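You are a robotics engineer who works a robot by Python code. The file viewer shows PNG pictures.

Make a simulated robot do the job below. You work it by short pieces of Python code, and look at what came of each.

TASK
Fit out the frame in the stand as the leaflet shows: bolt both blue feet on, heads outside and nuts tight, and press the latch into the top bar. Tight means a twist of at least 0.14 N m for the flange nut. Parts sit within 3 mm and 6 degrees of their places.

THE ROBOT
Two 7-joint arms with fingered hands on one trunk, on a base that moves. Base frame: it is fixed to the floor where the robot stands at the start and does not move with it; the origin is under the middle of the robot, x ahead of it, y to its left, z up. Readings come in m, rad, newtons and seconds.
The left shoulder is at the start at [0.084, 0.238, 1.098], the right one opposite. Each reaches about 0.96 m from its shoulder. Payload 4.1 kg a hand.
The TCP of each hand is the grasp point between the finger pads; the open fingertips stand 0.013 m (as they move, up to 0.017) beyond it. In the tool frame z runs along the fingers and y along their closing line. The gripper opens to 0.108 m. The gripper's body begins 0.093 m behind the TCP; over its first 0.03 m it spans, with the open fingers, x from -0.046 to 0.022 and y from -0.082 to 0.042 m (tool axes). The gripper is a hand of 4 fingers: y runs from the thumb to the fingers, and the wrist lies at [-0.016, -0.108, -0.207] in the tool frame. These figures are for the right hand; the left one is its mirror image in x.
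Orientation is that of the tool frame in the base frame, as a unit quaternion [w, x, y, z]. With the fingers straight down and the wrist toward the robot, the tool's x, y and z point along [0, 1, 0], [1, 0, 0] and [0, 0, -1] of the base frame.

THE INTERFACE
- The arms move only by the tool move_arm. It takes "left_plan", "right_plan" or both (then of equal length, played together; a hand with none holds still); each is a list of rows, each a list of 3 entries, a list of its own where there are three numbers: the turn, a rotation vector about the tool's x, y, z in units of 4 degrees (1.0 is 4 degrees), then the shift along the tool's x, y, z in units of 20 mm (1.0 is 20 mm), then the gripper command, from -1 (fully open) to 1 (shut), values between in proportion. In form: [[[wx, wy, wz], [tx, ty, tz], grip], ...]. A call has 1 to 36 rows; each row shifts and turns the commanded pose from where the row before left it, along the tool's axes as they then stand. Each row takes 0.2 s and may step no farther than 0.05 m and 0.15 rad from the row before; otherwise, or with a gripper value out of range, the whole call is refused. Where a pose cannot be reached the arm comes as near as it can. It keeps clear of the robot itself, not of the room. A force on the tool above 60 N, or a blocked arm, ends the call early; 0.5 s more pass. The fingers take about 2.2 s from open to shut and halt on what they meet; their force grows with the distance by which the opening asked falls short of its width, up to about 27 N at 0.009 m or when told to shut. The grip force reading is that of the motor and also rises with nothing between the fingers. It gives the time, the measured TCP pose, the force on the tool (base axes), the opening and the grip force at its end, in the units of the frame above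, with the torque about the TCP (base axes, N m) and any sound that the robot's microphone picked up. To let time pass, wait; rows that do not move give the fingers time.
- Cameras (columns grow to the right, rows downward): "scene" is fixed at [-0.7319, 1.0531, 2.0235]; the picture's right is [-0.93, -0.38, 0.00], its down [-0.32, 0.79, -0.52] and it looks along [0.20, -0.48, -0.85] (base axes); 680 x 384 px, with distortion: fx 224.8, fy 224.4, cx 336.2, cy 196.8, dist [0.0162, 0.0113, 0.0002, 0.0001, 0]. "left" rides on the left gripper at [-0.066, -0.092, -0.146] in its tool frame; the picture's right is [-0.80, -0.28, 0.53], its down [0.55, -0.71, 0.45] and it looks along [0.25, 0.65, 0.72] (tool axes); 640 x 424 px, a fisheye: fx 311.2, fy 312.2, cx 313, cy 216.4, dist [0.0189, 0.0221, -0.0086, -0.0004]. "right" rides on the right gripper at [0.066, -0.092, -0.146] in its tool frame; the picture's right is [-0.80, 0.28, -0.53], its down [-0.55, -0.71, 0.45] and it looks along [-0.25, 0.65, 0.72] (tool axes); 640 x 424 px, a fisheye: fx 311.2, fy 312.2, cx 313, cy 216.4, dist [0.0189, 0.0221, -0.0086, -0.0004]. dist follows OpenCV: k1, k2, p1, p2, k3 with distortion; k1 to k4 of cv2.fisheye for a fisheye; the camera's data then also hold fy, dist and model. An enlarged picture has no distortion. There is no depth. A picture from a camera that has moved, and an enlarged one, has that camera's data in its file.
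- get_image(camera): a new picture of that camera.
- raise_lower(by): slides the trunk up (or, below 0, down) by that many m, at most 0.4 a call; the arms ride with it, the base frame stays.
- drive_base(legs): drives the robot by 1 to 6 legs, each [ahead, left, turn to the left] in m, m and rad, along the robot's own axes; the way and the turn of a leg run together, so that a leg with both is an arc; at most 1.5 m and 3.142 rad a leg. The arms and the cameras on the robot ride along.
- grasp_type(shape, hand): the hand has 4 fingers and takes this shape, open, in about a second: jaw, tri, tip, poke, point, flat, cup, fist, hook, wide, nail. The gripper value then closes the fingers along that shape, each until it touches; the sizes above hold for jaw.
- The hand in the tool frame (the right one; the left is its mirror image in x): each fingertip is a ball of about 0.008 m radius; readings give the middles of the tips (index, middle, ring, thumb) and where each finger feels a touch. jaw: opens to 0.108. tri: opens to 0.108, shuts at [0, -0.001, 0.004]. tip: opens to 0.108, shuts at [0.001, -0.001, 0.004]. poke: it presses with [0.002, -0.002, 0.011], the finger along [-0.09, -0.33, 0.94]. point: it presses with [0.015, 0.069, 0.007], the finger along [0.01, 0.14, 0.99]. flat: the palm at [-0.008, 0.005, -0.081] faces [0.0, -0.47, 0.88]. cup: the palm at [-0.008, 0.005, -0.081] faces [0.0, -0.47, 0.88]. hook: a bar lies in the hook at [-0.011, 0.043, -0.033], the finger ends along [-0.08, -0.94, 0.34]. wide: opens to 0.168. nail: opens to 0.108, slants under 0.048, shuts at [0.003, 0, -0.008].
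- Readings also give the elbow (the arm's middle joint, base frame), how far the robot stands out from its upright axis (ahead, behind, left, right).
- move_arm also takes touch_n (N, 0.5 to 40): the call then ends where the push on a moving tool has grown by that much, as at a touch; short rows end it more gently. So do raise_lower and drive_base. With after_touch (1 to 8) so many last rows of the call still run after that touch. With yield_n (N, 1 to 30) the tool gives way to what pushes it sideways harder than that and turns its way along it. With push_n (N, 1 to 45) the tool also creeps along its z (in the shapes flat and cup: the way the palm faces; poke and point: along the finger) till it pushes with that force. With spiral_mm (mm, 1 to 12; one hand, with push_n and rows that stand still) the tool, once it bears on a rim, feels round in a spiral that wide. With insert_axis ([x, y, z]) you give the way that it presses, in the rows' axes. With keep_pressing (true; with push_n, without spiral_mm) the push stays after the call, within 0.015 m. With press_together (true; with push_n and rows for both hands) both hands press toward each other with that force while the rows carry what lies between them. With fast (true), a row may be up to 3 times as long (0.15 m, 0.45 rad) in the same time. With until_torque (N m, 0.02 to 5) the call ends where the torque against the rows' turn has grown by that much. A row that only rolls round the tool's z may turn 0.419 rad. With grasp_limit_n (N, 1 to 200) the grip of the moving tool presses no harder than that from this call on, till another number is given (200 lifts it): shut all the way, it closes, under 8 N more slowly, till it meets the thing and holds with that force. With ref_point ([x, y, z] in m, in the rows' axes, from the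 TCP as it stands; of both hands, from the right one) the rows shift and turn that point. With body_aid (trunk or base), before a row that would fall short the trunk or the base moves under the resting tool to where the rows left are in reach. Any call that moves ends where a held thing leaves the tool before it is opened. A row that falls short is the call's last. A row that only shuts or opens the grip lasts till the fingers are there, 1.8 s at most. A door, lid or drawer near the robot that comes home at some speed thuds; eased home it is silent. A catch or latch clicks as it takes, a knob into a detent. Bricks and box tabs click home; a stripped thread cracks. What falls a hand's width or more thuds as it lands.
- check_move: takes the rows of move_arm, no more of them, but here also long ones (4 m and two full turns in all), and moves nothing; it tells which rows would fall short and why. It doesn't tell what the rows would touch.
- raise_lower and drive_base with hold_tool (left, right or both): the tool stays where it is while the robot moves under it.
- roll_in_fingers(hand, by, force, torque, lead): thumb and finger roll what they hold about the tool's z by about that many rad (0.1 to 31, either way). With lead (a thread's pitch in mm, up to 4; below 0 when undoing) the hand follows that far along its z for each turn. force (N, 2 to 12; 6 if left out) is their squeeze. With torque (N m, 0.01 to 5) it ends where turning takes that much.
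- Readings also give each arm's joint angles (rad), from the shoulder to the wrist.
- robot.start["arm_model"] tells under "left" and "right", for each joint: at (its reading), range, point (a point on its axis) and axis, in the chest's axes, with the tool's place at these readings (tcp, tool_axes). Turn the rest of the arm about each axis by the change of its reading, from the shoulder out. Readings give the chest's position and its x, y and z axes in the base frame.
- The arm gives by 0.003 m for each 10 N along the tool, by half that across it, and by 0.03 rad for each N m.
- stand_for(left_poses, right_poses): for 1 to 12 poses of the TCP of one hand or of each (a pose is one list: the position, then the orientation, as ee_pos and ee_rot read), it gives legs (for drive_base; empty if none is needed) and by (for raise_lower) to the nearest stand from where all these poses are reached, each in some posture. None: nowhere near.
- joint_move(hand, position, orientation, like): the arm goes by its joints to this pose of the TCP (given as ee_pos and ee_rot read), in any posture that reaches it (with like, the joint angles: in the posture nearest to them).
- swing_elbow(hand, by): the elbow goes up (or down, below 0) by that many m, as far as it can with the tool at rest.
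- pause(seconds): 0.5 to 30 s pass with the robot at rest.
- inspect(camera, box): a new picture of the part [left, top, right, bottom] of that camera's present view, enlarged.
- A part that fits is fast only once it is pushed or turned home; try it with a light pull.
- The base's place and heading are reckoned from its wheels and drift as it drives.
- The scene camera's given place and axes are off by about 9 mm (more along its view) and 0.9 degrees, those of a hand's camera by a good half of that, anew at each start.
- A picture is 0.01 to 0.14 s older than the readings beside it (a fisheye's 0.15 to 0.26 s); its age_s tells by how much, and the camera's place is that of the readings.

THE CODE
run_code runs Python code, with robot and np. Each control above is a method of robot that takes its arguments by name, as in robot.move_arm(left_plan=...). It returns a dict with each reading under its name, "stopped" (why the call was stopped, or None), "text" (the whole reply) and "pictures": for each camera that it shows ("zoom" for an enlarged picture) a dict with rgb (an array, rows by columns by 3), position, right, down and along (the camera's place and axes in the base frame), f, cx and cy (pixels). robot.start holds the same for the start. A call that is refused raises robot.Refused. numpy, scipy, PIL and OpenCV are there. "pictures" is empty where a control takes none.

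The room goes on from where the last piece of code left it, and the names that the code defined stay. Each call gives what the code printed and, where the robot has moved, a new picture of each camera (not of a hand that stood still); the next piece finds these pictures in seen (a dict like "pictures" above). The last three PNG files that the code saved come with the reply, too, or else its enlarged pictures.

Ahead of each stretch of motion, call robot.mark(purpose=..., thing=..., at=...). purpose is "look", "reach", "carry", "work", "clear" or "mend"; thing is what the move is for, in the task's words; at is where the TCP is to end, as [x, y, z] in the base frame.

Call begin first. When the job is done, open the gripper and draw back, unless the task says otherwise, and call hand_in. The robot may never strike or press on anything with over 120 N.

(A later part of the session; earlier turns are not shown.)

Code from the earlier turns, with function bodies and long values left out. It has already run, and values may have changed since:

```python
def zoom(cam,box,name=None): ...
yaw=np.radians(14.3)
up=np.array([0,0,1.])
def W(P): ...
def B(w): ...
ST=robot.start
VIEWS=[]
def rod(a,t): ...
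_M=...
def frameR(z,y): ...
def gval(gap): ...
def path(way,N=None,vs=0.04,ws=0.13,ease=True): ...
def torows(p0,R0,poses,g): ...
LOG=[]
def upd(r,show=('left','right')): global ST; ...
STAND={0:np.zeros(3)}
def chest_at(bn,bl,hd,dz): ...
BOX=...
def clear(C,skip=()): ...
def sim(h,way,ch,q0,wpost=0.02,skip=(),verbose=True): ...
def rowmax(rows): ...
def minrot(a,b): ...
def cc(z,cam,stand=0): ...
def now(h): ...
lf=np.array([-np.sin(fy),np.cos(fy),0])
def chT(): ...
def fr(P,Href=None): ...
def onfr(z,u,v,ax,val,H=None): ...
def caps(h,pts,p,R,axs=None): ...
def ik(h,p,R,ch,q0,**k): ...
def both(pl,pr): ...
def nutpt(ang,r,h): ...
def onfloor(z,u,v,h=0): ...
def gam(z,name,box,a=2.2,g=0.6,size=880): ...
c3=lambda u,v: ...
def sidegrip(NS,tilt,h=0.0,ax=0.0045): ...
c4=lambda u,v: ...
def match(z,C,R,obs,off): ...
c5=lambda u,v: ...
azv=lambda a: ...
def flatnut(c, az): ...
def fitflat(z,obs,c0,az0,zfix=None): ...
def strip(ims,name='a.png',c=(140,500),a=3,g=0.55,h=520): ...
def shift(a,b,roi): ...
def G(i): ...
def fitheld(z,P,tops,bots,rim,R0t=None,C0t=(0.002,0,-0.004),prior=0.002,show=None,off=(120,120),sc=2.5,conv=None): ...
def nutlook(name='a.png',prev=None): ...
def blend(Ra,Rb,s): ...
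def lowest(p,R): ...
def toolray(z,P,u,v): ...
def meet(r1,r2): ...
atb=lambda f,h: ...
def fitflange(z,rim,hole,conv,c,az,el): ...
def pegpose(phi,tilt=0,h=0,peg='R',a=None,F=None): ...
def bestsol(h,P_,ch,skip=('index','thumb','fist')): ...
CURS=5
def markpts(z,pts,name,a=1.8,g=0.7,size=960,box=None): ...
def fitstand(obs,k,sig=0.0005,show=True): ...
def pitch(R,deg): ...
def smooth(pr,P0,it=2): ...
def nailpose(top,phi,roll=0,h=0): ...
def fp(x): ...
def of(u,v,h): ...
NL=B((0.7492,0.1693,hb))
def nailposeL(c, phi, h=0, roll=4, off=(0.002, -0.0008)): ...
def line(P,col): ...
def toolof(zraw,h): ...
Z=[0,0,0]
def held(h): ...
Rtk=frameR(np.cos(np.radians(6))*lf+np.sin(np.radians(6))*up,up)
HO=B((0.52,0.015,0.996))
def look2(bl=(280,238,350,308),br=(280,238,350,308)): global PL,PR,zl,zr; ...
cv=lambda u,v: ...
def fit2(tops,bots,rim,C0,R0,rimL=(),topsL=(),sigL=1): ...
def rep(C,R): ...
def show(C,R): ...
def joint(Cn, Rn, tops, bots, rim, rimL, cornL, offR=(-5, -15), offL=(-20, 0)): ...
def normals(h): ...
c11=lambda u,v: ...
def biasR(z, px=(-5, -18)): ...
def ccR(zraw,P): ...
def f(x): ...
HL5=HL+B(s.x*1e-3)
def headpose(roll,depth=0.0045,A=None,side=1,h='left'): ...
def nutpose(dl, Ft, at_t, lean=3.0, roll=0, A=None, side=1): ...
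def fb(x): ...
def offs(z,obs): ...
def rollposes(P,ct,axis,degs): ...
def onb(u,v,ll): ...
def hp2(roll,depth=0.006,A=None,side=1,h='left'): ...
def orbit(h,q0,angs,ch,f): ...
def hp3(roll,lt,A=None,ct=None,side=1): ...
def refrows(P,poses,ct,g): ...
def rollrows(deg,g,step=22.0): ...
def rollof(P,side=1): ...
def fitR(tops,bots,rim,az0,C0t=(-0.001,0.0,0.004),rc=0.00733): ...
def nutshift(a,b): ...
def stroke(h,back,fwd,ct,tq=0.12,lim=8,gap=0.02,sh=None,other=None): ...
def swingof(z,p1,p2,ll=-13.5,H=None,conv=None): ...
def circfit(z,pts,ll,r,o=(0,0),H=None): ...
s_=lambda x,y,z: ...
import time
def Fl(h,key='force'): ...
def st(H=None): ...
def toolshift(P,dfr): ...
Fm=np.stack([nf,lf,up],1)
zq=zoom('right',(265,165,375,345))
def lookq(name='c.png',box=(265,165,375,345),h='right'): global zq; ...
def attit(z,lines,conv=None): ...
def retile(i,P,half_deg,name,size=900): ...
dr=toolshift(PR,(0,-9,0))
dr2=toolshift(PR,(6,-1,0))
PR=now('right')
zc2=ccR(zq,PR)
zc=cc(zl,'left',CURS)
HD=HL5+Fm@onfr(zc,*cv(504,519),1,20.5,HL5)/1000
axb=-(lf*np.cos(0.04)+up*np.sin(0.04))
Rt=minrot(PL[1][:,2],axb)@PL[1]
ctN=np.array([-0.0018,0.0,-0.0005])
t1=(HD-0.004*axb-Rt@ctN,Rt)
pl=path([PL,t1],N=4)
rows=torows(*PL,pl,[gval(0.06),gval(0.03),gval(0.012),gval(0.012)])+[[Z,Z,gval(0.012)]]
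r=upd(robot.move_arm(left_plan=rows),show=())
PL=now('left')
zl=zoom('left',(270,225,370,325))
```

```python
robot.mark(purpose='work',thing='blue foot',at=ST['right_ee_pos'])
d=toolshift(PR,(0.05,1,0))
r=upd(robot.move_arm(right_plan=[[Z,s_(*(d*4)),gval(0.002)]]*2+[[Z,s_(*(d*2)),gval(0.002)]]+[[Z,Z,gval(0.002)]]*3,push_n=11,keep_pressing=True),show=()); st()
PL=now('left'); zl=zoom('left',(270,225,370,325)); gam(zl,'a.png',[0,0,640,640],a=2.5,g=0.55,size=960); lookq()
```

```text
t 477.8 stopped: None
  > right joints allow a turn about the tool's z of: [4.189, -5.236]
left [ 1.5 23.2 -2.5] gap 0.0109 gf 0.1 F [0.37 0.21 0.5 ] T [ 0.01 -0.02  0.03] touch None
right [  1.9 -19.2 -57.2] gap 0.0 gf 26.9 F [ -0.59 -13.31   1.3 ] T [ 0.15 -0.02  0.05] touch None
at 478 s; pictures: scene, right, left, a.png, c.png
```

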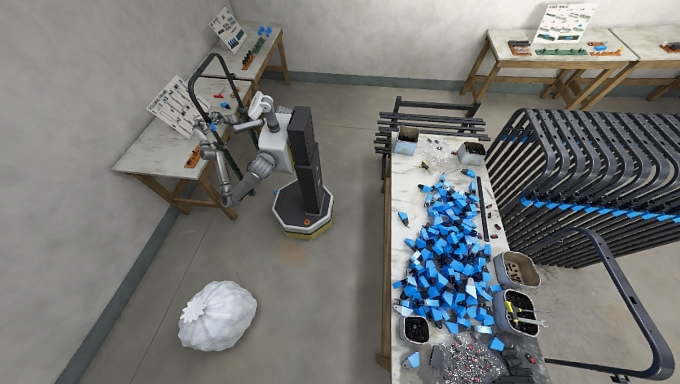

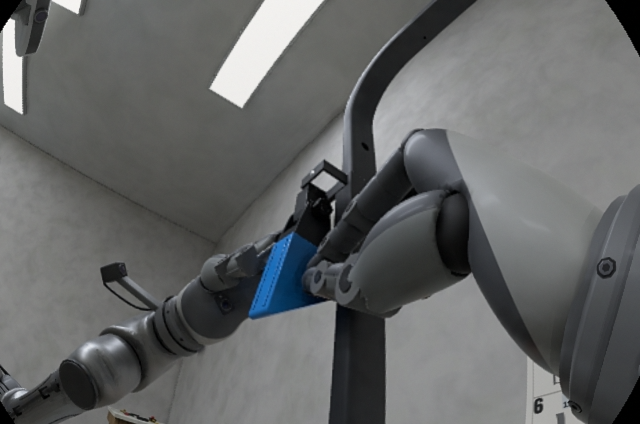

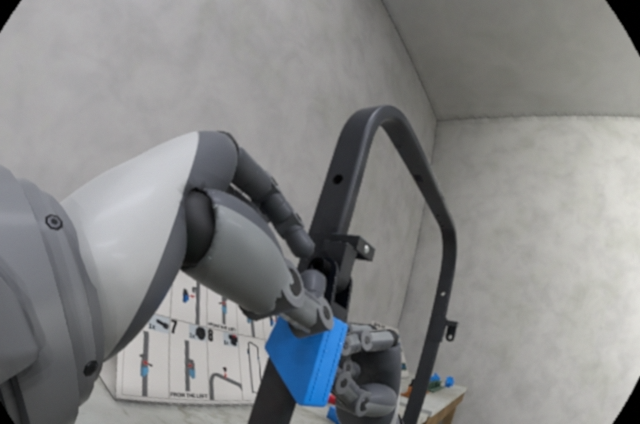

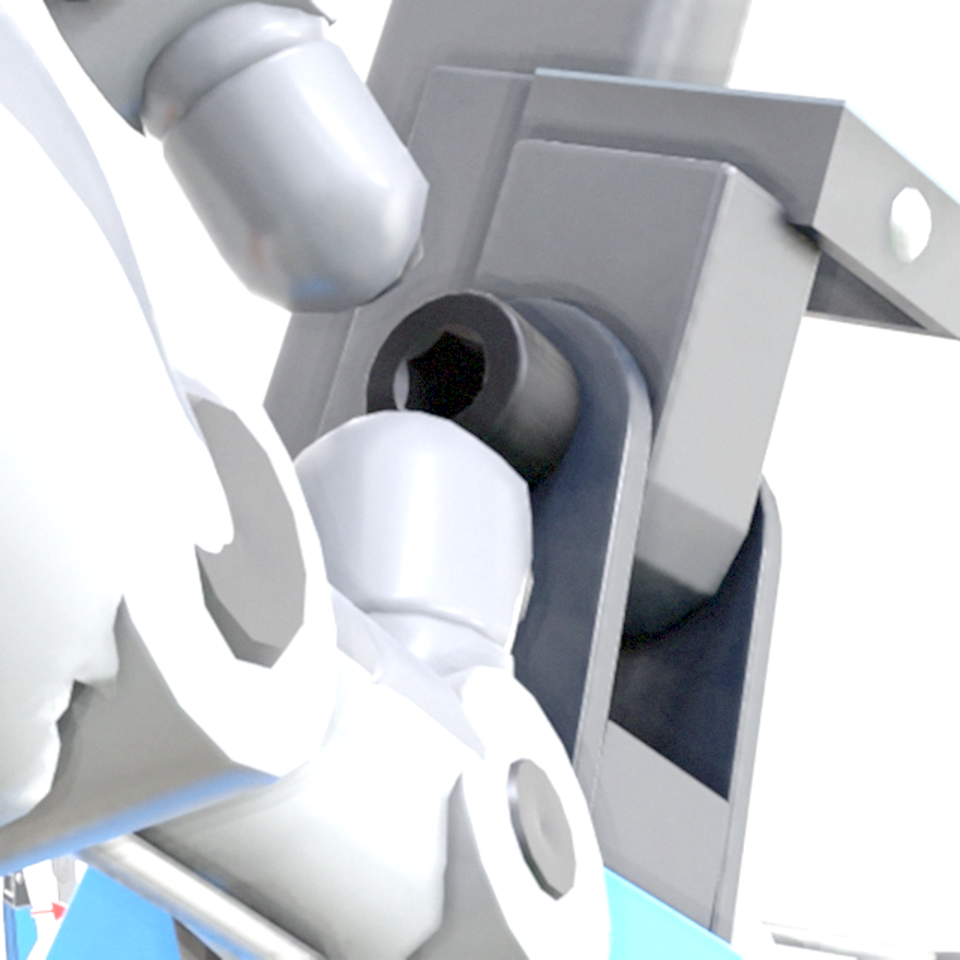

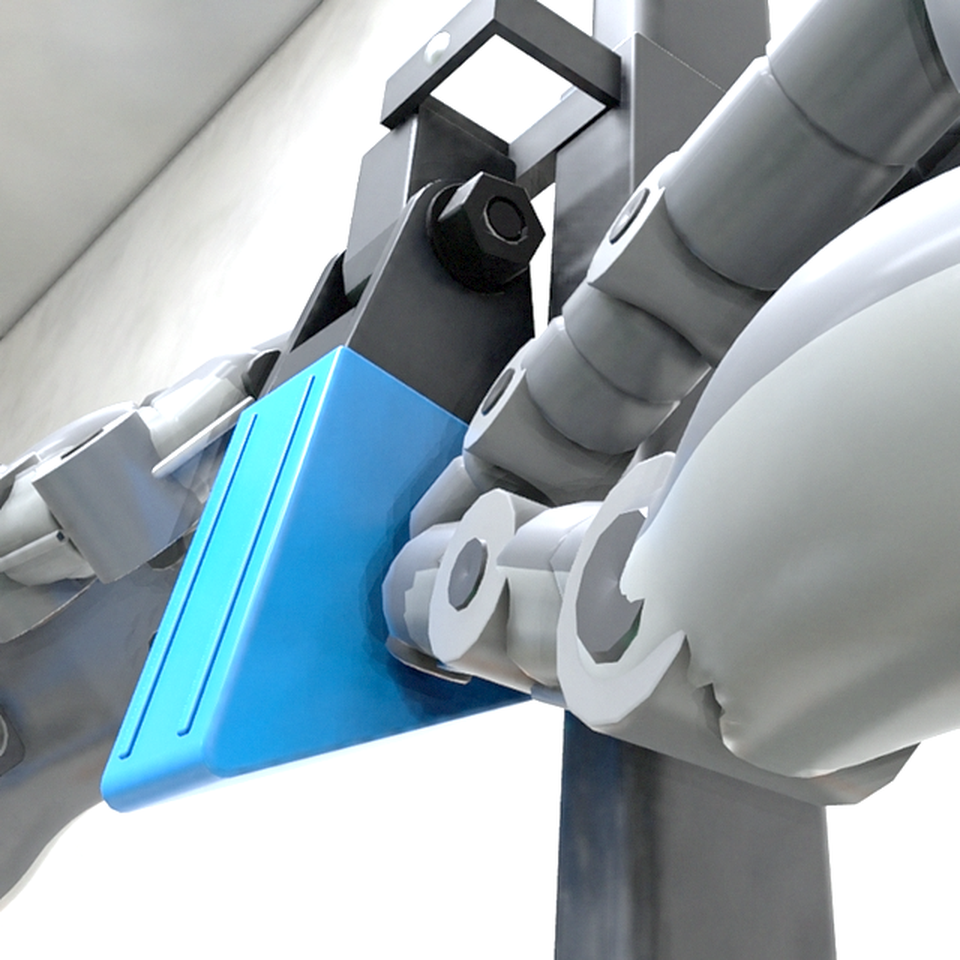

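```python
zc=cc(zl,'left',CURS); print(fr(PL[0],HL5))
for ll in (20,21.3,22.5): 
    p_=onfr(zc,*cv(445,378),1,ll,HL5); print(p_.round(1),(PL[1].T@(HL5+Fm@p_/1000-PL[0])*1000).round(1))
HD=HL5+Fm@onfr(zc,*cv(445,378),1,21.3,HL5)/1000
axb=-(lf*np.cos(0.10)+up*np.sin(0.10))
Rt=minrot(PL[1][:,2],axb)@PL[1]; ctN=np.array([-0.0015,0.0003,-0.0007])
pl=path([PL,(HD-Rt@ctN,Rt)],N=2)
robot.mark(purpose='work',thing='bolt',at=ST['left_ee_pos'])
r=upd(robot.move_arm(left_plan=torows(*PL,pl,gval(0.012))+[[Z,Z,1.0]]*3,grasp_limit_n=200),show=()); st(); print(ST['left_fingertips'])
PL=now('left'); zl=zoom('left',(270,225,370,325)); gam(zl,'a.png',[0,0,640,640],a=2.5,g=0.55,size=960)
```

```text
[ 1.6 23.  -3.8]
[ 0.7 20.  -0. ] [-3.2  2.3  2.8]
[-0.3 21.3 -0.3] [-3.8  1.4  1.5]
[-1.2 22.5 -0.5] [-4.2  0.6  0.4]
t 480.3 stopped: None
  > left joints allow a turn about the tool's z of: [6.283, -2.443]
left [ 2.6 22.3  0. ] gap 0.0 gf 27.1 F [ 4.29 -0.23  4.7 ] T [0.02 0.   0.01] touch None
right [  2.1 -19.4 -57.2] gap 0.0 gf 26.4 F [ -0.78 -12.11  -0.8 ] T [0.08 0.02 0.01] touch None
[[-0.0033, 0.009, -0.0074], [0.0093, -0.004, -0.061], [0.0268, -0.007, -0.069], [-0.0031, -0.0007, -0.0101]]
at 480 s; pictures: scene, left, a.png
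```

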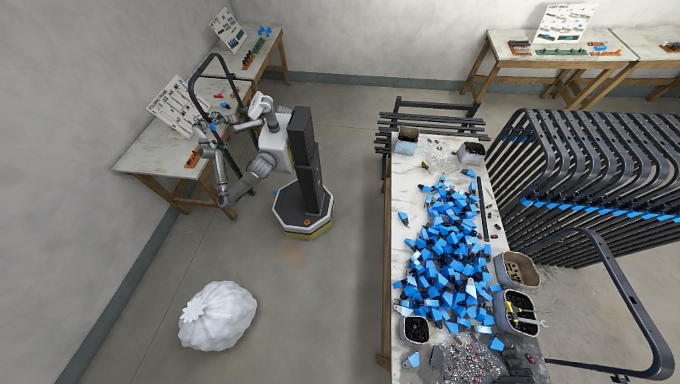

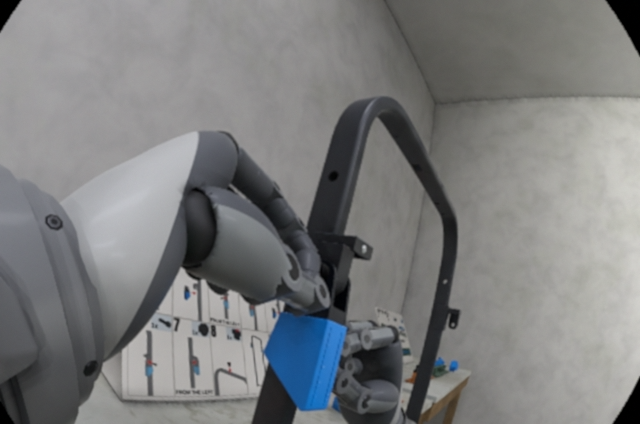

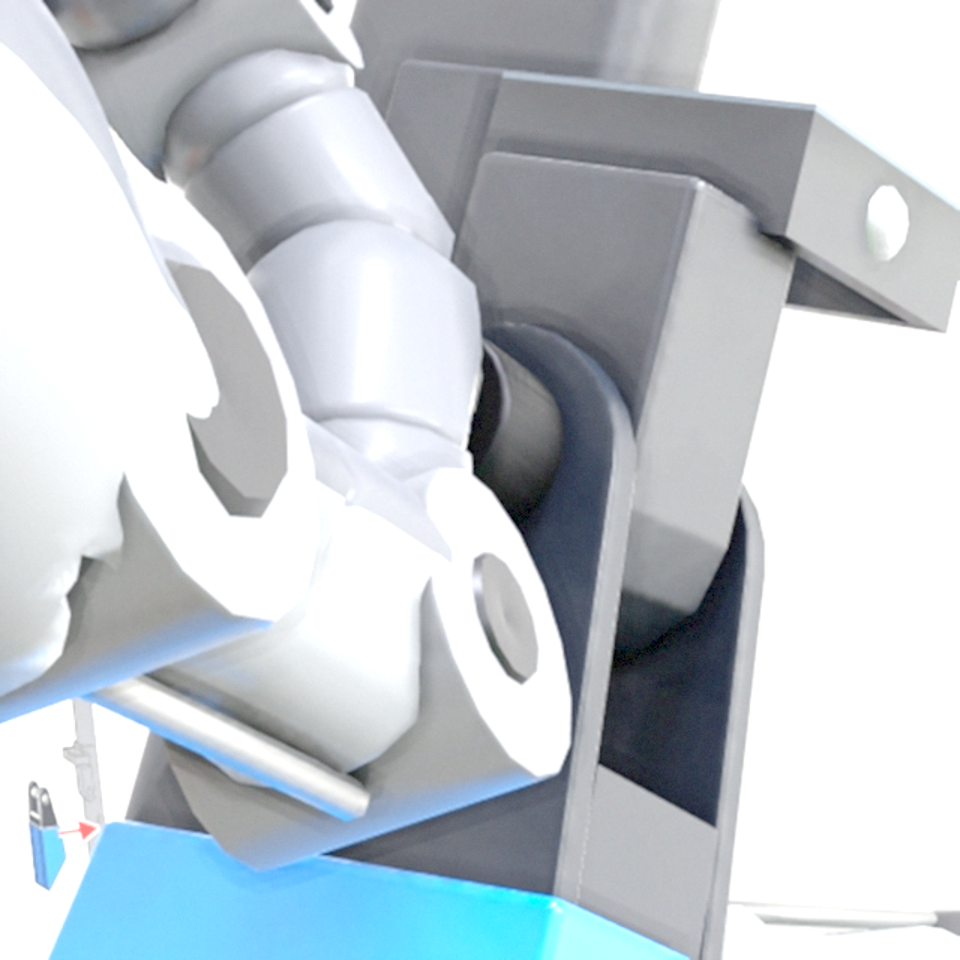

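```python
g=gval(0.012)
r=upd(robot.move_arm(left_plan=[[Z,Z,g],[Z,Z,g],[Z,s_(0,0,2.0),g]]+[[Z,Z,1.0]]*3,grasp_limit_n=200),show=()); st(); print(ST['left_fingertips'])
PL=now('left'); zl=zoom('left',(270,225,370,325)); gam(zl,'a.png',[0,0,640,640],a=2.5,g=0.55,size=960); lookq()
```

```text
t 483.0 stopped: None
  > left_touch: [[-0.0036, 0.0074, -0.0006], -, -, [-0.0003, -0.0046, -0.0001]]
  > left joints allow a turn about the tool's z of: [6.283, -2.443]
left [ 0.8 22.1 -0.4] gap 0.0005 gf 11.5 F [-0.2   2.33  1.1 ] T [-0.01  0.03  0.03] touch [[-0.0036, 0.0074, -0.0006], None, None, [-0.0003, -0.0046, -0.0001]]
right [  2.3 -19.2 -57.2] gap 0.0 gf 27.5 F [  0.22 -11.45  -1.2 ] T [0.07 0.   0.05] touch None
[[-0.0032, 0.0112, -0.0067], [0.0094, -0.0044, -0.0561], [0.0267, -0.0064, -0.0641], [-0.0022, -0.0094, -0.008]]
at 483 s; pictures: scene, a.png, c.png
```

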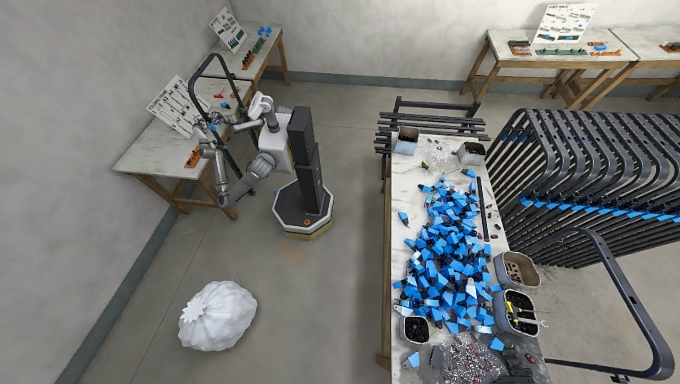

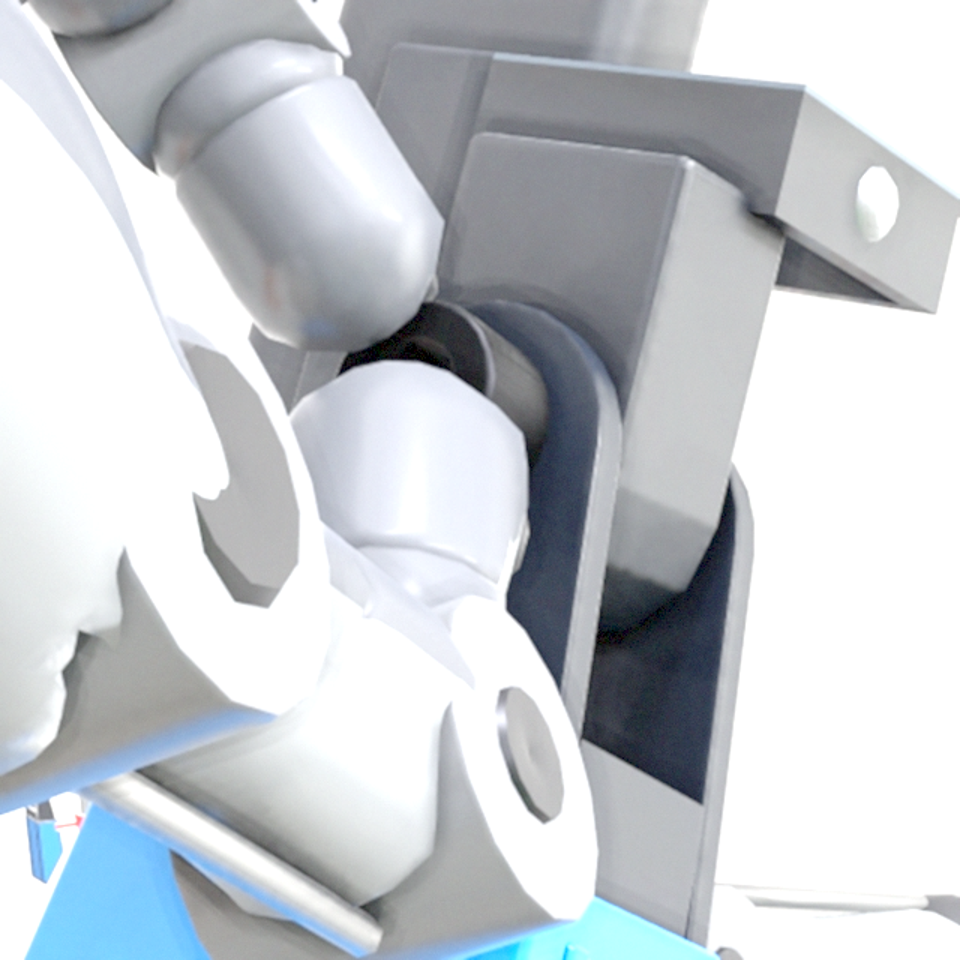

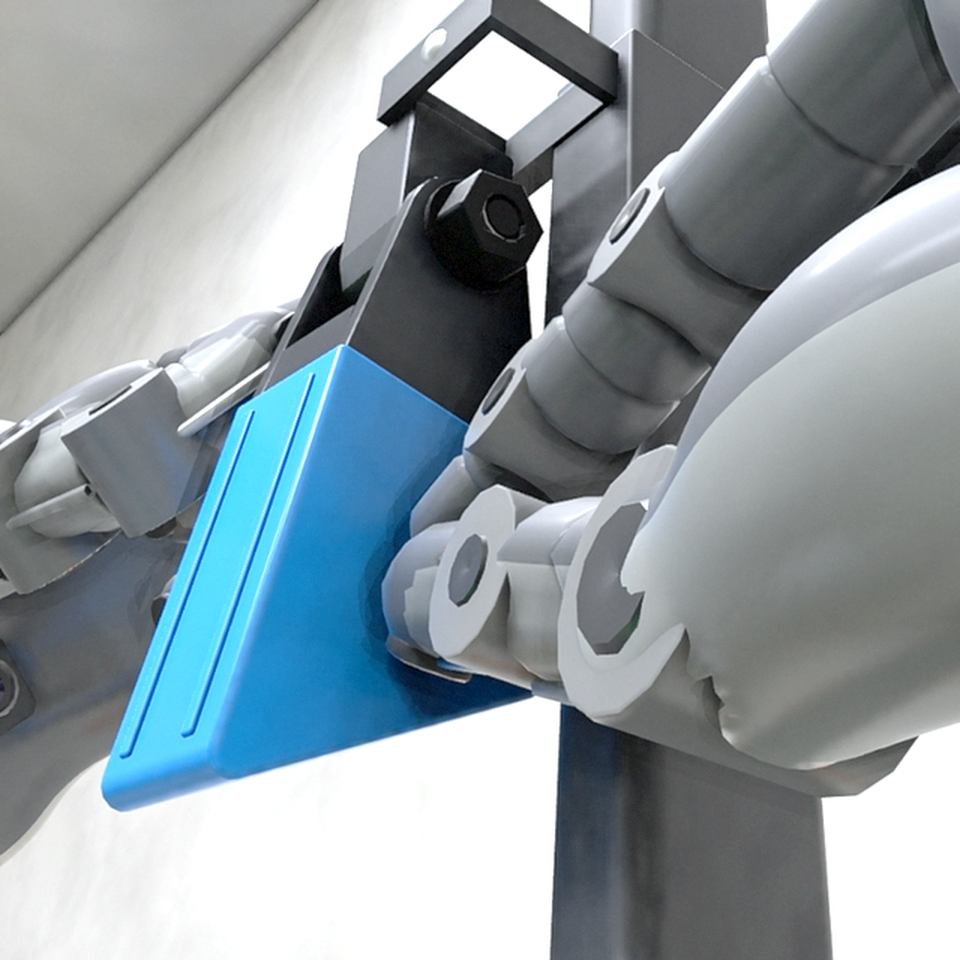

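```python
def tq_axis(h,ct):
    P=now(h); Rz=rod(up,STAND[CURS][2]); F=P[1].T@Rz@np.array(ST[h+'_force']); T=P[1].T@Rz@np.array(ST[h+'_torque'])
    return F.round(1), (T-np.cross(ct,F))[2].round(3)
ctg=np.array([-0.002,0.0012,0.0]); r0=rollof(now('left'))
for k in range(5):
    rows=([[Z,s_(0,0,0.7),1.0]] if k==0 else [])+[[[0,0,7/4],Z,1.0]]*2
    r=robot.move_arm(left_plan=rows,ref_point=list(ctg),until_torque=0.25); ST={**ST,**r}; LOG.append({k_:r[k_] for k_ in r if k_!='pictures'})
    F_,T_=tq_axis('left',ctg); print(k,r['t'],r['stopped'],'turn',round(rollof(now('left'))-r0,1),'F',F_,'T',T_,'gf',r['left_grip_force'],'gap',r['left_finger_gap'],r.get('left_touch'),'| R',Fl('right'),r.get('heard'))
    if r['stopped'] or abs(T_)>0.26 or np.hypot(*F_[:2])>6 or not r.get('left_touch') or r['left_touch'][0] is None or r['left_touch'][3] is None: break
PL=now('left'); zl=zoom('left',(270,225,370,325)); gam(zl,'a.png',[0,0,640,640],a=2.5,g=0.55,size=960); lookq()
```

```text
0 484.1 None turn 13.8 F [ 0.1  1.6 -3.2] T 0.053 gf 20.6 gap 0.0006 [[-0.003, 0.0064, 0.0013], None, None, [-0.0009, -0.0056, 0.0013]] | R [  0.29 -10.44  -0.5 ] None
1 485.0 None turn 28.0 F [ 2.5  1.  -5.4] T -0.028 gf 27.4 gap 0.0003 [[-0.0019, 0.0083, 0.0006], None, None, [-0.0042, -0.0041, 0.001]] | R [  0.19 -11.96  -0.3 ] None
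2 486.1 None turn 42.2 F [ 5.   1.6 -6. ] T -0.05 gf 26.9 gap 0.0 [[-0.0019, 0.0083, 0.0007], None, None, [-0.0046, -0.0038, 0.0012]] | R [  0.15 -12.47  -0.7 ] None
3 487.0 None turn 55.9 F [ 8.   0.6 -5.6] T -0.097 gf 27.1 gap 0.0 [[-0.0018, 0.0075, 0.0009], None, None, [-0.0024, -0.0039, 0.0]] | R [  0.52 -12.26  -1.2 ] None
at 487 s; pictures: scene, left, a.png, c.png
```

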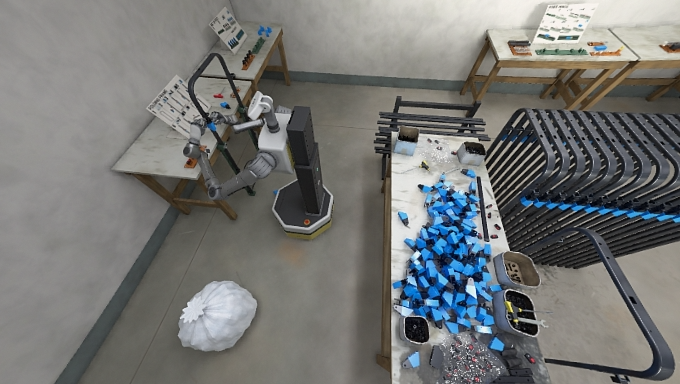

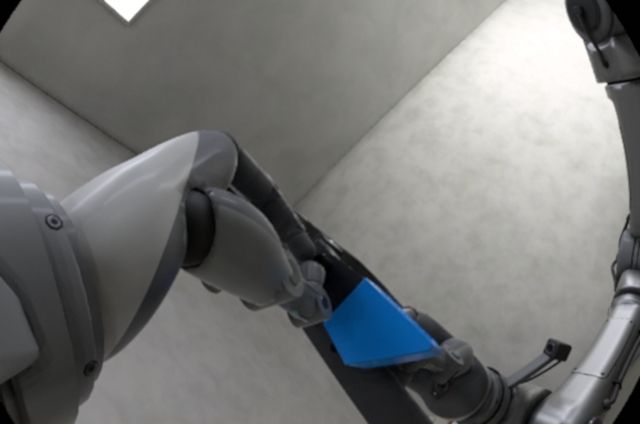

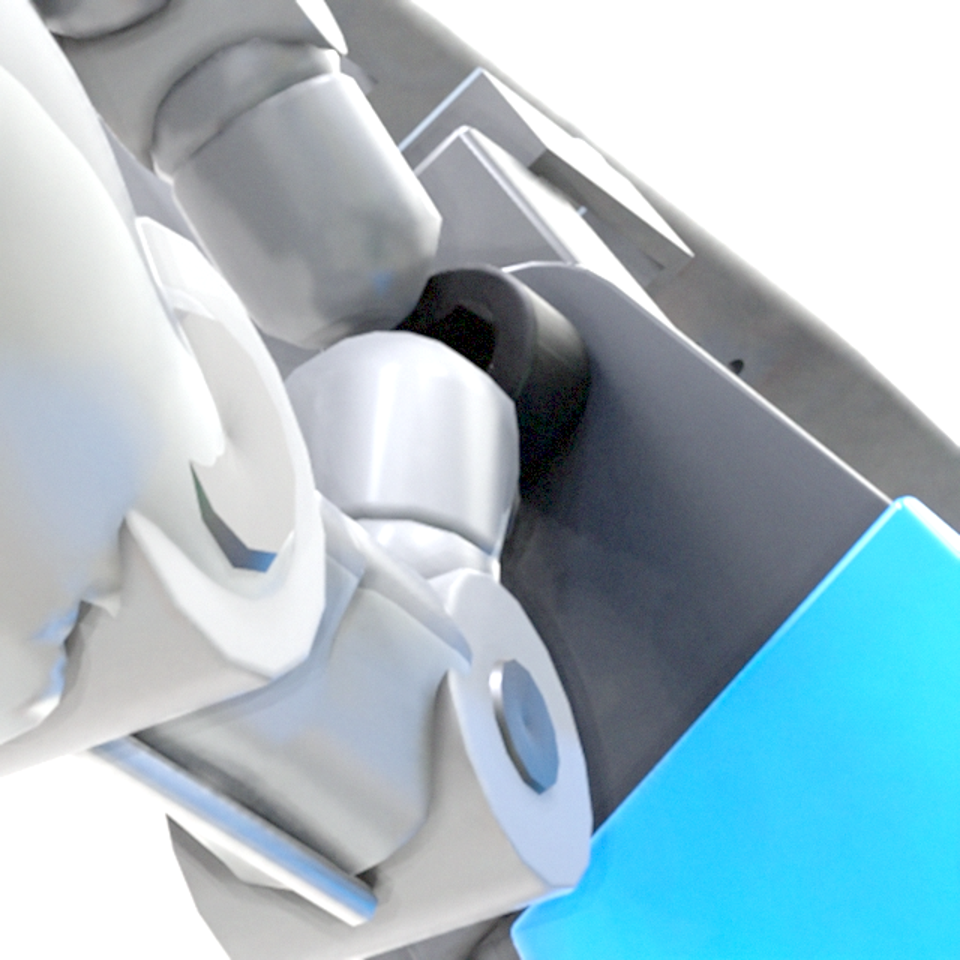

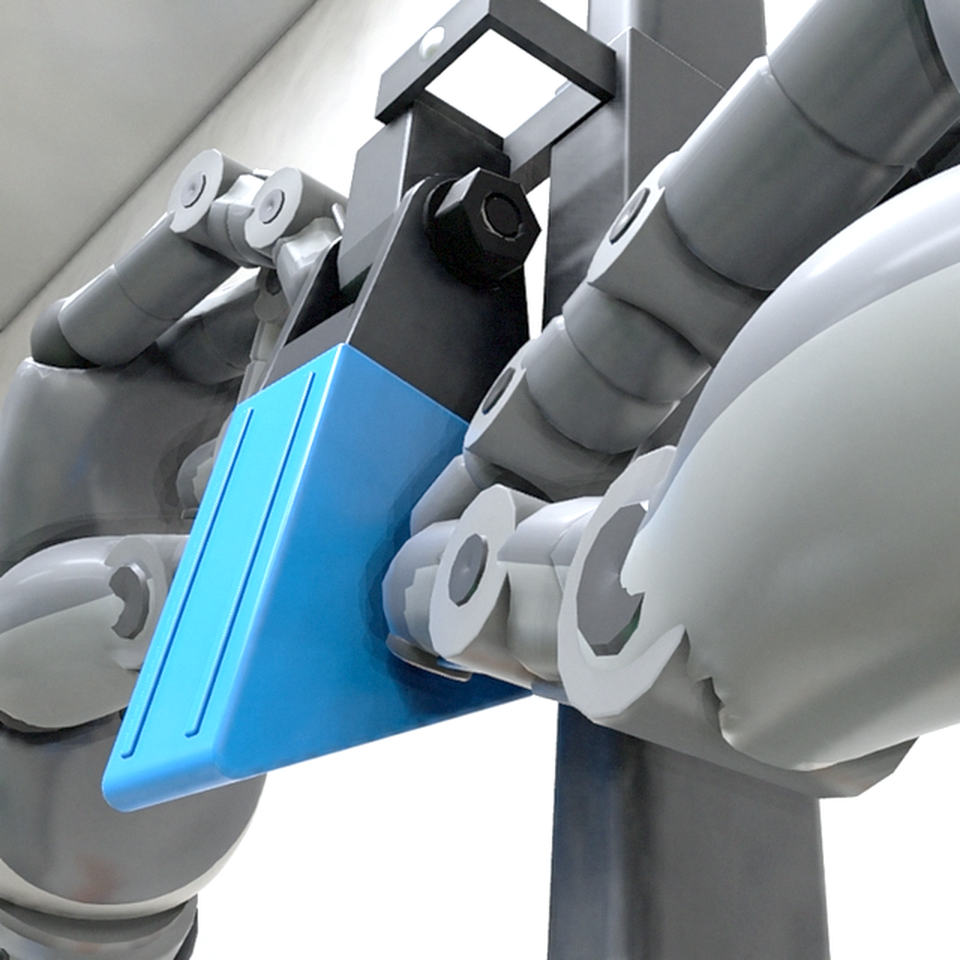

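```python
print(ST['left_joint angles'],ST['right_joint angles'], W(ST['left_elbow']), W(ST['right_elbow']))
for i in (17,18):
    s=VIEWS[i]['st']; print(i,W(s['right_ee_pos']),s['right_joint angles'],W(s['right_elbow']),s['chest position'], s['right_ee_rot'])
print(STAND)
```

```text
[0.901, 0.382, -0.771, 1.45, -0.143, 0.805, 1.068] [0.471, 0.782, -0.571, 1.653, 0.204, 0.955, 1.25] [0.3797 0.5159 0.8097] [ 0.2419 -0.2787  0.7738]
17 [0.5097 0.1475 0.7712] [0.286, 0.01, -0.881, 1.962, -0.838, -1.81, 1.114] [ 0.1773 -0.0104  0.7296] [-0.0657, 0.1927, 1.0893] [0.148, 0.767, 0.611, 0.131]
18 [0.7162 0.1685 0.7897] [0.841, 0.218, -0.705, 1.538, 0.138, -1.56, 0.899] [ 0.3668 -0.0525  0.8572] [-0.0645, 0.1925, 1.0898] [0.043, 0.619, 0.784, 0.013]
{0: array([0., 0., 0.]), 1: array([-0.0003, -0.0006, -0.0015]), 2: array([-0.0011,  0.0009, -0.0028]), 3: array([-0.0011,  0.0009, -0.0028]), 4: array([-0.0011,  0.0009, -0.0028]), 5: array([ 0.0154,  0.0074, -0.0216])}
at 487 s; pictures: none, as the robot has not moved
```

```python
PL=now('left'); PR=now('right'); ch=chT()
print(W(PL[0]),W(PR[0]))
def Rp(yawd,pitch):   # z leans 'pitch' degrees from straight down toward azimuth yawd
    a=azv(yawd); p=np.radians(pitch); return frameR(-up*np.cos(p)+a*np.sin(p), a*np.cos(p)+up*np.sin(p))
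BT=B((0.7454,0.1874,0.8077))
for psi in (10,0,-10):
    wayR=[PR,(B((0.572,0.005,0.942)),PR[1]),(B((0.515,0.02,0.945)),Rp(65,75)),(B((0.52,0.11,0.925)),Rp(35,52)),(B((0.60,0.175,0.895)),Rp(psi+8,32)),(B((0.70,0.187,0.868)),Rp(psi,11)),(B((0.744,0.1874,0.845)),Rp(psi,0)),(B((0.744,0.1874,0.8045)),Rp(psi,0))]
    q,outR=sim('right',wayR[1:],ch,ST['right_joint angles'],skip=())
    print([clear(C,('index','thumb','fist')) for q_,C in outR[::4]])
```

```text
[0.5995 0.0711 0.9971] [0.5949 0.0305 0.9407]
right err 0.073 margin 0.03 q [ 1.19  0.47 -0.95  1.59  0.71 -1.46  1.01] elbow [ 0.45 -0.11  0.91] (np.float64(-0.015), 'fore', 'footL', [0.74, 0.19, 0.83])
[(np.float64(0.067), 'palm', 'legL'), (np.float64(0.083), 'palm', 'loopL'), (np.float64(0.062), 'palm', 'footL'), (np.float64(0.045), 'palm', 'footL'), (np.float64(0.044), 'palm', 'headL'), (np.float64(0.025), 'fore', 'footL')]
right err 0.073 margin 0.03 q [ 1.13  0.36 -0.85  1.55  0.54 -1.62  1.07] elbow [ 0.45 -0.08  0.88] (np.float64(-0.003), 'fore', 'footL', [0.74, 0.19, 0.83])
[(np.float64(0.067), 'palm', 'legL'), (np.float64(0.084), 'palm', 'loopL'), (np.float64(0.061), 'palm', 'footL'), (np.float64(0.048), 'palm', 'footL'), (np.float64(0.045), 'palm', 'headL'), (np.float64(0.053), 'w2', 'headL'), (np.float64(-0.001), 'fore', 'footL')]
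right err 0.072 margin 0.03 q [ 1.09  0.24 -0.74  1.49  0.37 -1.75  1.11] elbow [ 0.44 -0.04  0.86] (np.float64(0.006), 'elbow', 'footL', [0.74, 0.19, 0.83])
[(np.float64(0.067), 'palm', 'legL'), (np.float64(0.083), 'palm', 'loopL'), (np.float64(0.062), 'palm', 'footL'), (np.float64(0.053), 'palm', 'footL'), (np.float64(0.043), 'palm', 'footL'), (np.float64(0.062), 'palm', 'headL'), (np.float64(0.014), 'elbow', 'footL')]
at 487 s; pictures: none, as the robot has not moved
```

```python
print(W(ch[0]), yaw)
q,e,pts=ik('right',*PR,ch,ST['right_joint angles'],it=5); print(q.round(2),e,[W(p).round(3).tolist() for p in pts])
```

```text
[0.0088 0.2037 1.0083] 0.24958208303518914
[ 0.48  0.78 -0.58  1.64  0.21  0.96  1.25] 1.2764011086574592e-09 [[0.072, 0.037, 1.008], [0.081, -0.036, 1.01], [0.126, -0.114, 0.939], [0.26, -0.281, 0.774], [0.363, -0.244, 0.76], [0.576, -0.166, 0.814], [0.585, -0.125, 0.851]]
at 487 s; pictures: none, as the robot has not moved
```

```python
BOX['footL']=([0.569,0.036,0.91],[0.622,0.063,1.005])
def tryway(psi,pit,dz,bl=0.205,hd=0.0,wp=0.02):
    c=chest_at(0.004,bl,hd,dz)
    way=[(B((0.52,0.11,0.935)),Rp(35,52)),(B((0.60,0.185,0.90)),Rp(psi+8,32)),(B((0.70,0.187,0.868)),Rp(psi,max(11,pit))),(B((0.744,0.1874,0.845)),Rp(psi,pit)),(B((0.744,0.1874,0.8045)),Rp(psi,pit))]
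    q0=ik('right',*way[0],c,[0.6,0.3,-0.6,1.9,0.1,-0.8,1.0],it=60,wpost=wp)[0]
    q,out=sim('right',way,c,q0,wpost=wp,skip=('index','thumb','fist'),verbose=False)
    cl=min([clear(C,('index','thumb','fist')) for q_,C in out],key=lambda x:x[0])
    return cl,q.round(2),W(out[-1][1]['elbow'][0]).round(2)
for dz in (-0.085,0.0,0.06):
    for psi in (0,-25):
        for pit in (0,8):
            print(dz,psi,pit,*tryway(psi,pit,dz))
for bl in (0.28,0.34): print('bl',bl,*tryway(0,0,-0.085,bl),*tryway(0,0,0,bl))
```

```text
-0.085 0 0 (np.float64(-0.011), 'fore', 'footL') [ 1.1   0.36 -0.82  1.57  0.53 -1.64  1.06] [ 0.45 -0.08  0.88]
-0.085 0 8 (np.float64(0.002), 'fore', 'footL') [ 1.05  0.38 -0.86  1.65  0.38 -1.58  1.11] [ 0.44 -0.09  0.86]
-0.085 -25 0 (np.float64(0.041), 'palm', 'footL') [ 1.   -0.1  -0.34  1.3  -0.21 -1.85  0.95] [0.4  0.07 0.82]
-0.085 -25 8 (np.float64(0.041), 'palm', 'footL') [ 0.95 -0.09 -0.43  1.37 -0.3  -1.8   0.98] [0.39 0.07 0.8 ]
0.0 0 0 (np.float64(0.016), 'fore', 'footL') [ 0.9   0.19 -0.68  1.47  0.25 -1.56  0.89] [ 0.4  -0.04  0.88]
0.0 0 8 (np.float64(0.029), 'fore', 'footL') [ 0.83  0.21 -0.72  1.54  0.11 -1.48  0.93] [ 0.39 -0.05  0.86]
0.0 -25 0 (np.float64(0.041), 'palm', 'footL') [ 0.88 -0.1  -0.42  1.26 -0.22 -1.71  1.02] [0.38 0.06 0.87]
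0.0 -25 8 (np.float64(0.041), 'palm', 'footL') [ 0.82 -0.08 -0.5   1.31 -0.33 -1.66  1.07] [0.37 0.05 0.85]
0.06 0 0 (np.float64(0.032), 'fore', 'footL') [ 0.8   0.12 -0.63  1.37  0.13 -1.45  0.82] [ 0.38 -0.02  0.91]
0.06 0 8 (np.float64(0.034), 'palm', 'footL') [ 0.73  0.13 -0.67  1.44 -0.01 -1.36  0.88] [ 0.36 -0.03  0.89]
0.06 -25 0 (np.float64(0.041), 'palm', 'footL') [ 0.8  -0.17 -0.34  1.16 -0.35 -1.56  1.  ] [0.35 0.08 0.9 ]
0.06 -25 8 (np.float64(0.041), 'palm', 'footL') [ 0.73 -0.16 -0.43  1.2  -0.46 -1.5   1.06] [0.34 0.07 0.89]
bl 0.28 (np.float64(-0.009), 'fore', 'footL') [ 1.09  0.58 -0.88  1.69  0.66 -1.55  1.09] [ 0.44 -0.08  0.9 ] (np.float64(0.017), 'fore', 'footL') [ 0.86  0.38 -0.7   1.59  0.37 -1.53  0.89] [ 0.4  -0.04  0.89]
bl 0.34 (np.float64(0.001), 'fore', 'footL') [ 1.04  0.71 -0.86  1.74  0.71 -1.5   1.04] [ 0.42 -0.07  0.9 ] (np.float64(0.021), 'fore', 'footL') [ 0.83  0.53 -0.71  1.66  0.47 -1.48  0.89] [ 0.39 -0.03  0.9 ]
at 487 s; pictures: none, as the robot has not moved
```

```python
PL=now('left'); PR=now('right'); psi=-22
wayL=[PL,(PL[0]+0.035*lf,PL[1]),(B((0.56,0.20,1.0)),Rp(-85,72)),(B((0.50,0.32,1.0)),Rp(-78,45)),(B((0.45,0.38,1.0)),Rp(-70,25))]
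wayR=[PR,(B((0.580,0.012,0.941)),PR[1]),(B((0.53,0.005,0.943)),Rp(75,82)),(B((0.505,0.06,0.94)),Rp(45,66)),(B((0.53,0.15,0.92)),Rp(15,48)),(B((0.60,0.20,0.895)),Rp(psi+12,32)),(B((0.675,0.205,0.868)),Rp(psi,16))]
pr=smooth(path(wayR,vs=0.035,ws=0.125),PR,1); N_=len(pr)
pl=path(wayL[:2],N=3)+smooth(path(wayL[1:],N=13),wayL[1],1); pl=pl+[pl[-1]]*(N_-len(pl))
print(N_, rowmax(torows(*PR,pr,0)), rowmax(torows(*PL,pl,0)))
sim('left',wayL,ch,ST['left_joint angles'],skip=('index','thumb','fist')); q,outR=sim('right',wayR,ch,ST['right_joint angles'],skip=('index','thumb','fist'))
print([ (clear(C)[0],clear(C)[1]) for q_,C in outR[::2]])
print(both(pl,pr))
print(robot.check_move(left_plan=torows(*PL,pl,0),right_plan=torows(*PR,pr,0))['text'])
```

```text
21 (np.float64(0.12405766415091078), np.float64(0.026784192836011377)) (np.float64(0.10201992902144613), np.float64(0.028737369902628266))
left err 0.000 margin 0.28 q [ 1.19  1.78 -1.1   2.23 -0.51  0.58  2.19] elbow [0.17 0.8  1.12] (np.float64(0.054), 'wrist', 'table', [0.6, 0.1, 1.0])
right err 0.087 margin 0.03 q [ 0.95 -0.06 -0.6   1.66 -0.34 -1.98  0.99] elbow [0.39 0.05 0.8 ] (np.float64(0.056), 'palm', 'legL', [0.58, 0.01, 0.94])
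[(np.float64(0.029), 'index'), (np.float64(0.043), 'index'), (np.float64(0.051), 'index'), (np.float64(0.05), 'index'), (np.float64(0.053), 'fist'), (np.float64(0.052), 'fist'), (np.float64(0.046), 'fist'), (np.float64(0.05), 'fist'), (np.float64(0.059), 'fist'), (np.float64(0.068), 'fist'), (np.float64(0.084), 'palm'), (np.float64(0.09), 'palm'), (np.float64(0.085), 'index')]
(np.float64(0.03), 'index', 'wrist', 19)
right hand would fall short: row 12, 13, 14, 15, 16, 17, 18, 19, 20, 21 (row 12: joint 4, 7 at its end (1 is at the shoulder); short by 0.009 m and 0.07 rad; the last pose is in reach with the trunk moved by -0.1 m; with body_aid the robot looks for a place from which the rows are in reach)
left fingertips at the last pose, as now bent (base frame): [[0.315, 0.47, 1.009], [0.303, 0.506, 1.056], [0.316, 0.521, 1.061], [0.305, 0.485, 1.002]]
right fingertips at the last pose, as now bent (base frame): [[0.584, 0.377, 0.864], [0.558, 0.369, 0.927], [0.551, 0.351, 0.933], [0.575, 0.378, 0.862]]
at 487 s; pictures: scene
```

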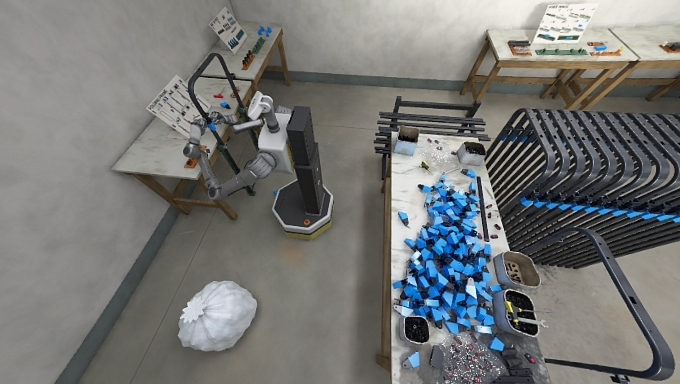

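```python
def evalway(h,way,q0,ch_=None,skip=('index','thumb'),N=None):
    ch_=ch_ or ch; P0=way[0]; ps=smooth(path(way,N=N,vs=0.035,ws=0.125),P0,1); q=np.array(q0); rng=_M[h]['rng']; out=[]
    for p,R in ps:
        q,e,pts=ik(h,p,R,ch_,q,it=8,wpost=0.02); C=caps(h,pts,p,R); c=clear(C,skip); out.append((e,np.minimum(q-rng[:,0],rng[:,1]-q).min(),c,q.copy()))
    i=int(np.argmin([o[2][0] for o in out])); j=int(np.argmin([o[1] for o in out]))
    print(h,len(ps),'err %.3f'%max(o[0] for o in out),'margin %.2f'%out[j][1],out[j][3].round(2),'clear',out[i][2],i,'qend',q.round(2),'elbow',W(pts[3]).round(2))
    return ps
cands={
'a':[PR,(B((0.578,0.010,0.941)),PR[1]),(B((0.535,0.005,0.935)),Rp(80,75)),(B((0.515,0.05,0.915)),Rp(62,45)),(B((0.53,0.13,0.895)),Rp(40,25)),(B((0.60,0.195,0.875)),Rp(10,15)),(B((0.69,0.20,0.865)),Rp(psi,10))],
'b':[PR,(B((0.578,0.010,0.941)),PR[1]),(B((0.535,0.005,0.93)),Rp(82,70)),(B((0.53,0.05,0.89)),Rp(65,40)),(B((0.55,0.13,0.865)),Rp(40,22)),(B((0.62,0.195,0.86)),Rp(5,15)),(B((0.70,0.20,0.86)),Rp(psi,10))],
}
for k,wy in cands.items():
    ps=evalway('right',wy,ST['right_joint angles']); print(robot.check_move(right_plan=torows(*PR,ps,0))['text'].split('\n')[0])
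```

```text
right 23 err 0.010 margin 0.03 [ 1.44  1.33 -1.63  2.48  0.15 -0.64  1.57] clear (np.float64(0.014), 'fist', 'footL') 11 qend [ 1.61  0.55 -1.46  1.82  0.88 -1.71  1.97] elbow [ 0.47 -0.09  1.07]
right hand would fall short: row 21, 22, 23 (row 21: the arm would meet the other arm; short by 0.016 m and 0.105 rad; the last pose is in reach with the trunk moved by -0.05 m; with body_aid the robot looks for a place from which the rows are in reach)
right 24 err 0.000 margin 0.13 [ 1.76  1.17 -2.    2.39  0.1  -0.71  1.84] clear (np.float64(-0.006), 'fist', 'footL') 11 qend [ 1.78  0.56 -1.68  1.8   1.   -1.52  2.07] elbow [ 0.46 -0.08  1.12]
right hand would fall short: row 22, 23, 24 (row 22: the arm would meet the other arm; short by 0.021 m and 0.122 rad; the last pose is in reach with the trunk moved by -0.05 m; with body_aid the robot looks for a place from which the rows are in reach)
at 487 s; pictures: scene
```

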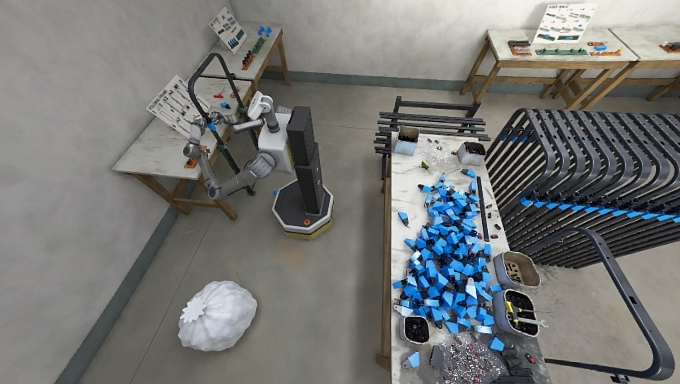

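```python
print(_M['right']['rng'], NL, W(HO), Rtk)
```

```text
[[-1.1519  2.9671]
 [-0.4014  2.5656]
 [-2.5656  2.5656]
 [ 0.0349  2.5133]
 [-2.8623  2.8623]
 [-2.0071  2.0071]
 [-3.002   3.002 ]] [0.6842 0.3491 0.769 ] [0.52  0.015 0.996] [[-0.9708  0.0251 -0.2384]
 [-0.2397 -0.1015  0.9655]
 [ 0.      0.9945  0.1045]]
at 487 s; pictures: none, as the robot has not moved
```

```python
HR=B((0.590,-0.4556,0.997))
def orbit2(h,ch_,f,angs,q0):
    q=np.array(q0); rng=_M[h]['rng']; out=[]
    q=ik(h,*f(angs[0]),ch_,q,it=100,wpost=0.05)[0]
    for a in angs:
        for _ in range(2): q,e,pts=ik(h,*f(a),ch_,q,it=10,wpost=0.02)
        out.append((a,e,np.minimum(q-rng[:,0],rng[:,1]-q).min(),clear(caps(h,pts,*f(a)),('index','thumb','fist','palm'))[0],q.copy()))
    return out
fR=lambda a:hp3(a,0.021,A=HR,ct=np.array([0.002,0,0]),side=-1)
fL=lambda a:hp3(a,0.021,A=HL5,ct=np.array([-0.002,0,0]),side=1)
o=orbit2('left',ch,fL,np.arange(105,340,15),ST['left_joint angles']); print('left now',[(int(a),round(m,2),c) for a,e,m,c,q in o][::2])
o=orbit2('left',ch,fL,np.arange(105,-70,-15),ST['left_joint angles']); print('left now',[(int(a),round(m,2),c) for a,e,m,c,q in o][::2])
for bl in (-0.25,-0.35,-0.45,-0.6):
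  for dz in (-0.085,0.0):
    c_=chest_at(0.0,bl,0,dz); q0=np.array([0.9,0.4,-0.77,1.45,0.14,0.8,-1.0])
    # mirror of the left roll range
    a0=rollof(fR(0),-1)
    o1=orbit2('right',c_,fR,-np.arange(90,380,10),q0); o2=orbit2('right',c_,fR,-np.arange(90,-110,-10),q0)
    o=o2[::-1]+o1[1:]; ok=[a for a,e,m,c,q in o if e<0.001 and m>0.05 and c>0.01]
    print(bl,dz,'ok',len(ok),min(ok),max(ok),'bad',[int(a) for a,e,m,c,q in o if a not in ok and min(ok)<a<max(ok)],'minclear',min(c for a,e,m,c,q in o if a in ok),'q(-90)',o1[0][4].round(1))
```

```text
left now [(105, np.float64(0.83), np.float64(0.052)), (135, np.float64(0.83), np.float64(0.038)), (165, np.float64(0.67), np.float64(0.062)), (195, np.float64(0.65), np.float64(0.113)), (225, np.float64(0.76), np.float64(0.113)), (255, np.float64(0.97), np.float64(0.114)), (285, np.float64(0.85), np.float64(0.113)), (315, np.float64(0.68), np.float64(0.113))]
left now [(105, np.float64(0.83), np.float64(0.052)), (75, np.float64(0.78), np.float64(0.097)), (45, np.float64(0.55), np.float64(0.11)), (15, np.float64(0.41), np.float64(0.112)), (-15, np.float64(0.35), np.float64(0.113)), (-45, np.float64(0.37), np.float64(0.113))]
-0.25 -0.085 ok 37 -370 20 bad [-180, -190, -200] minclear 0.041 q(-90) [ 0.6  1.  -0.7  1.6  0.4  1.2  1.2]
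-0.25 0.0 ok 37 -370 30 bad [-160, -170, -180, -190] minclear 0.045 q(-90) [ 0.6  1.  -0.8  1.4  0.3  1.3  1.1]
-0.35 -0.085 ok 48 -370 100 bad [] minclear 0.045 q(-90) [ 0.7  0.9 -0.8  1.7  0.4  1.   1.1]
-0.35 0.0 ok 48 -370 100 bad [] minclear 0.048 q(-90) [ 0.6  0.9 -0.9  1.6  0.3  1.1  1. ]
-0.45 -0.085 ok 48 -370 100 bad [] minclear 0.048 q(-90) [ 0.8  0.8 -0.9  1.7  0.4  0.8  0.9]
-0.45 0.0 ok 48 -370 100 bad [] minclear 0.052 q(-90) [ 0.7  0.7 -1.   1.6  0.4  1.   0.9]
-0.6 -0.085 ok 45 -360 80 bad [] minclear 0.054 q(-90) [ 0.9  0.5 -1.   1.7  0.5  0.6  0.7]
-0.6 0.0 ok 45 -350 90 bad [] minclear 0.058 q(-90) [ 0.8  0.5 -1.1  1.5  0.4  0.8  0.7]
at 487 s; pictures: none, as the robot has not moved
```

```python
ch2=(ch[0]+0.10*up,ch[1]); psi=-12
A1=(B((0.535,-0.005,0.945)),Rp(80,82))
w1=[PR,(B((0.585,0.008,0.941)),PR[1]),A1]
ps=evalway('right',w1,ST['right_joint angles']); q1=ik('right',*A1,ch,ST['right_joint angles'],it=30,wpost=0.02)[0]
A1u=(A1[0]+0.1*up,A1[1])
for k,wy in {'a':[A1u,(B((0.515,0.05,1.0)),Rp(58,62)),(B((0.56,0.15,0.92)),Rp(25,40)),(B((0.68,0.195,0.87)),Rp(psi,15)),(B((0.744,0.1874,0.845)),Rp(psi,0)),(B((0.744,0.1874,0.8045)),Rp(psi,0))],
             'b':[A1u,(B((0.52,0.06,1.0)),Rp(55,66)),(B((0.58,0.16,0.93)),Rp(22,46)),(B((0.69,0.195,0.87)),Rp(psi,18)),(B((0.744,0.1874,0.845)),Rp(psi,0)),(B((0.744,0.1874,0.8045)),Rp(psi,0))]}.items():
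    evalway('right',wy,q1,ch2)
wayL=[PL,(PL[0]+0.035*lf,PL[1]),(B((0.56,0.20,0.99)),Rp(-85,72)),(B((0.51,0.33,0.96)),Rp(-80,48)),(B((0.46,0.46,0.93)),Rp(-72,28))]
evalway('left',wayL,ST['left_joint angles'])
```

```text
right 5 err 0.000 margin 0.68 [ 0.35  1.01 -0.49  1.84  0.1   0.92  1.19] clear (np.float64(0.03), 'fist', 'legL') 0 qend [ 0.35  1.01 -0.49  1.84  0.1   0.92  1.19] elbow [ 0.2  -0.35  0.82]
right 21 err 0.000 margin 0.10 [ 0.47  0.89 -0.88  2.41 -0.21 -0.79  1.15] clear (np.float64(0.013), 'fist', 'footL') 7 qend [ 0.96  0.19 -0.81  1.4   0.24 -1.6   1.16] elbow [ 0.41 -0.04  0.91]
right 21 err 0.000 margin 0.15 [ 0.34  0.79 -0.73  2.37 -0.26 -0.61  1.06] clear (np.float64(0.008), 'fist', 'footL') 7 qend [ 0.91  0.1  -0.67  1.37  0.11 -1.62  1.04] elbow [ 0.4  -0.01  0.89]
left 14 err 0.000 margin 0.34 [ 0.5   1.88 -0.75  2.17 -0.11  0.65  1.51] clear (np.float64(0.052), 'fist', 'headL') 0 qend [ 0.5   1.88 -0.75  2.17 -0.11  0.65  1.51] elbow [0.12 0.81 1.12]
at 487 s; pictures: none, as the robot has not moved
```

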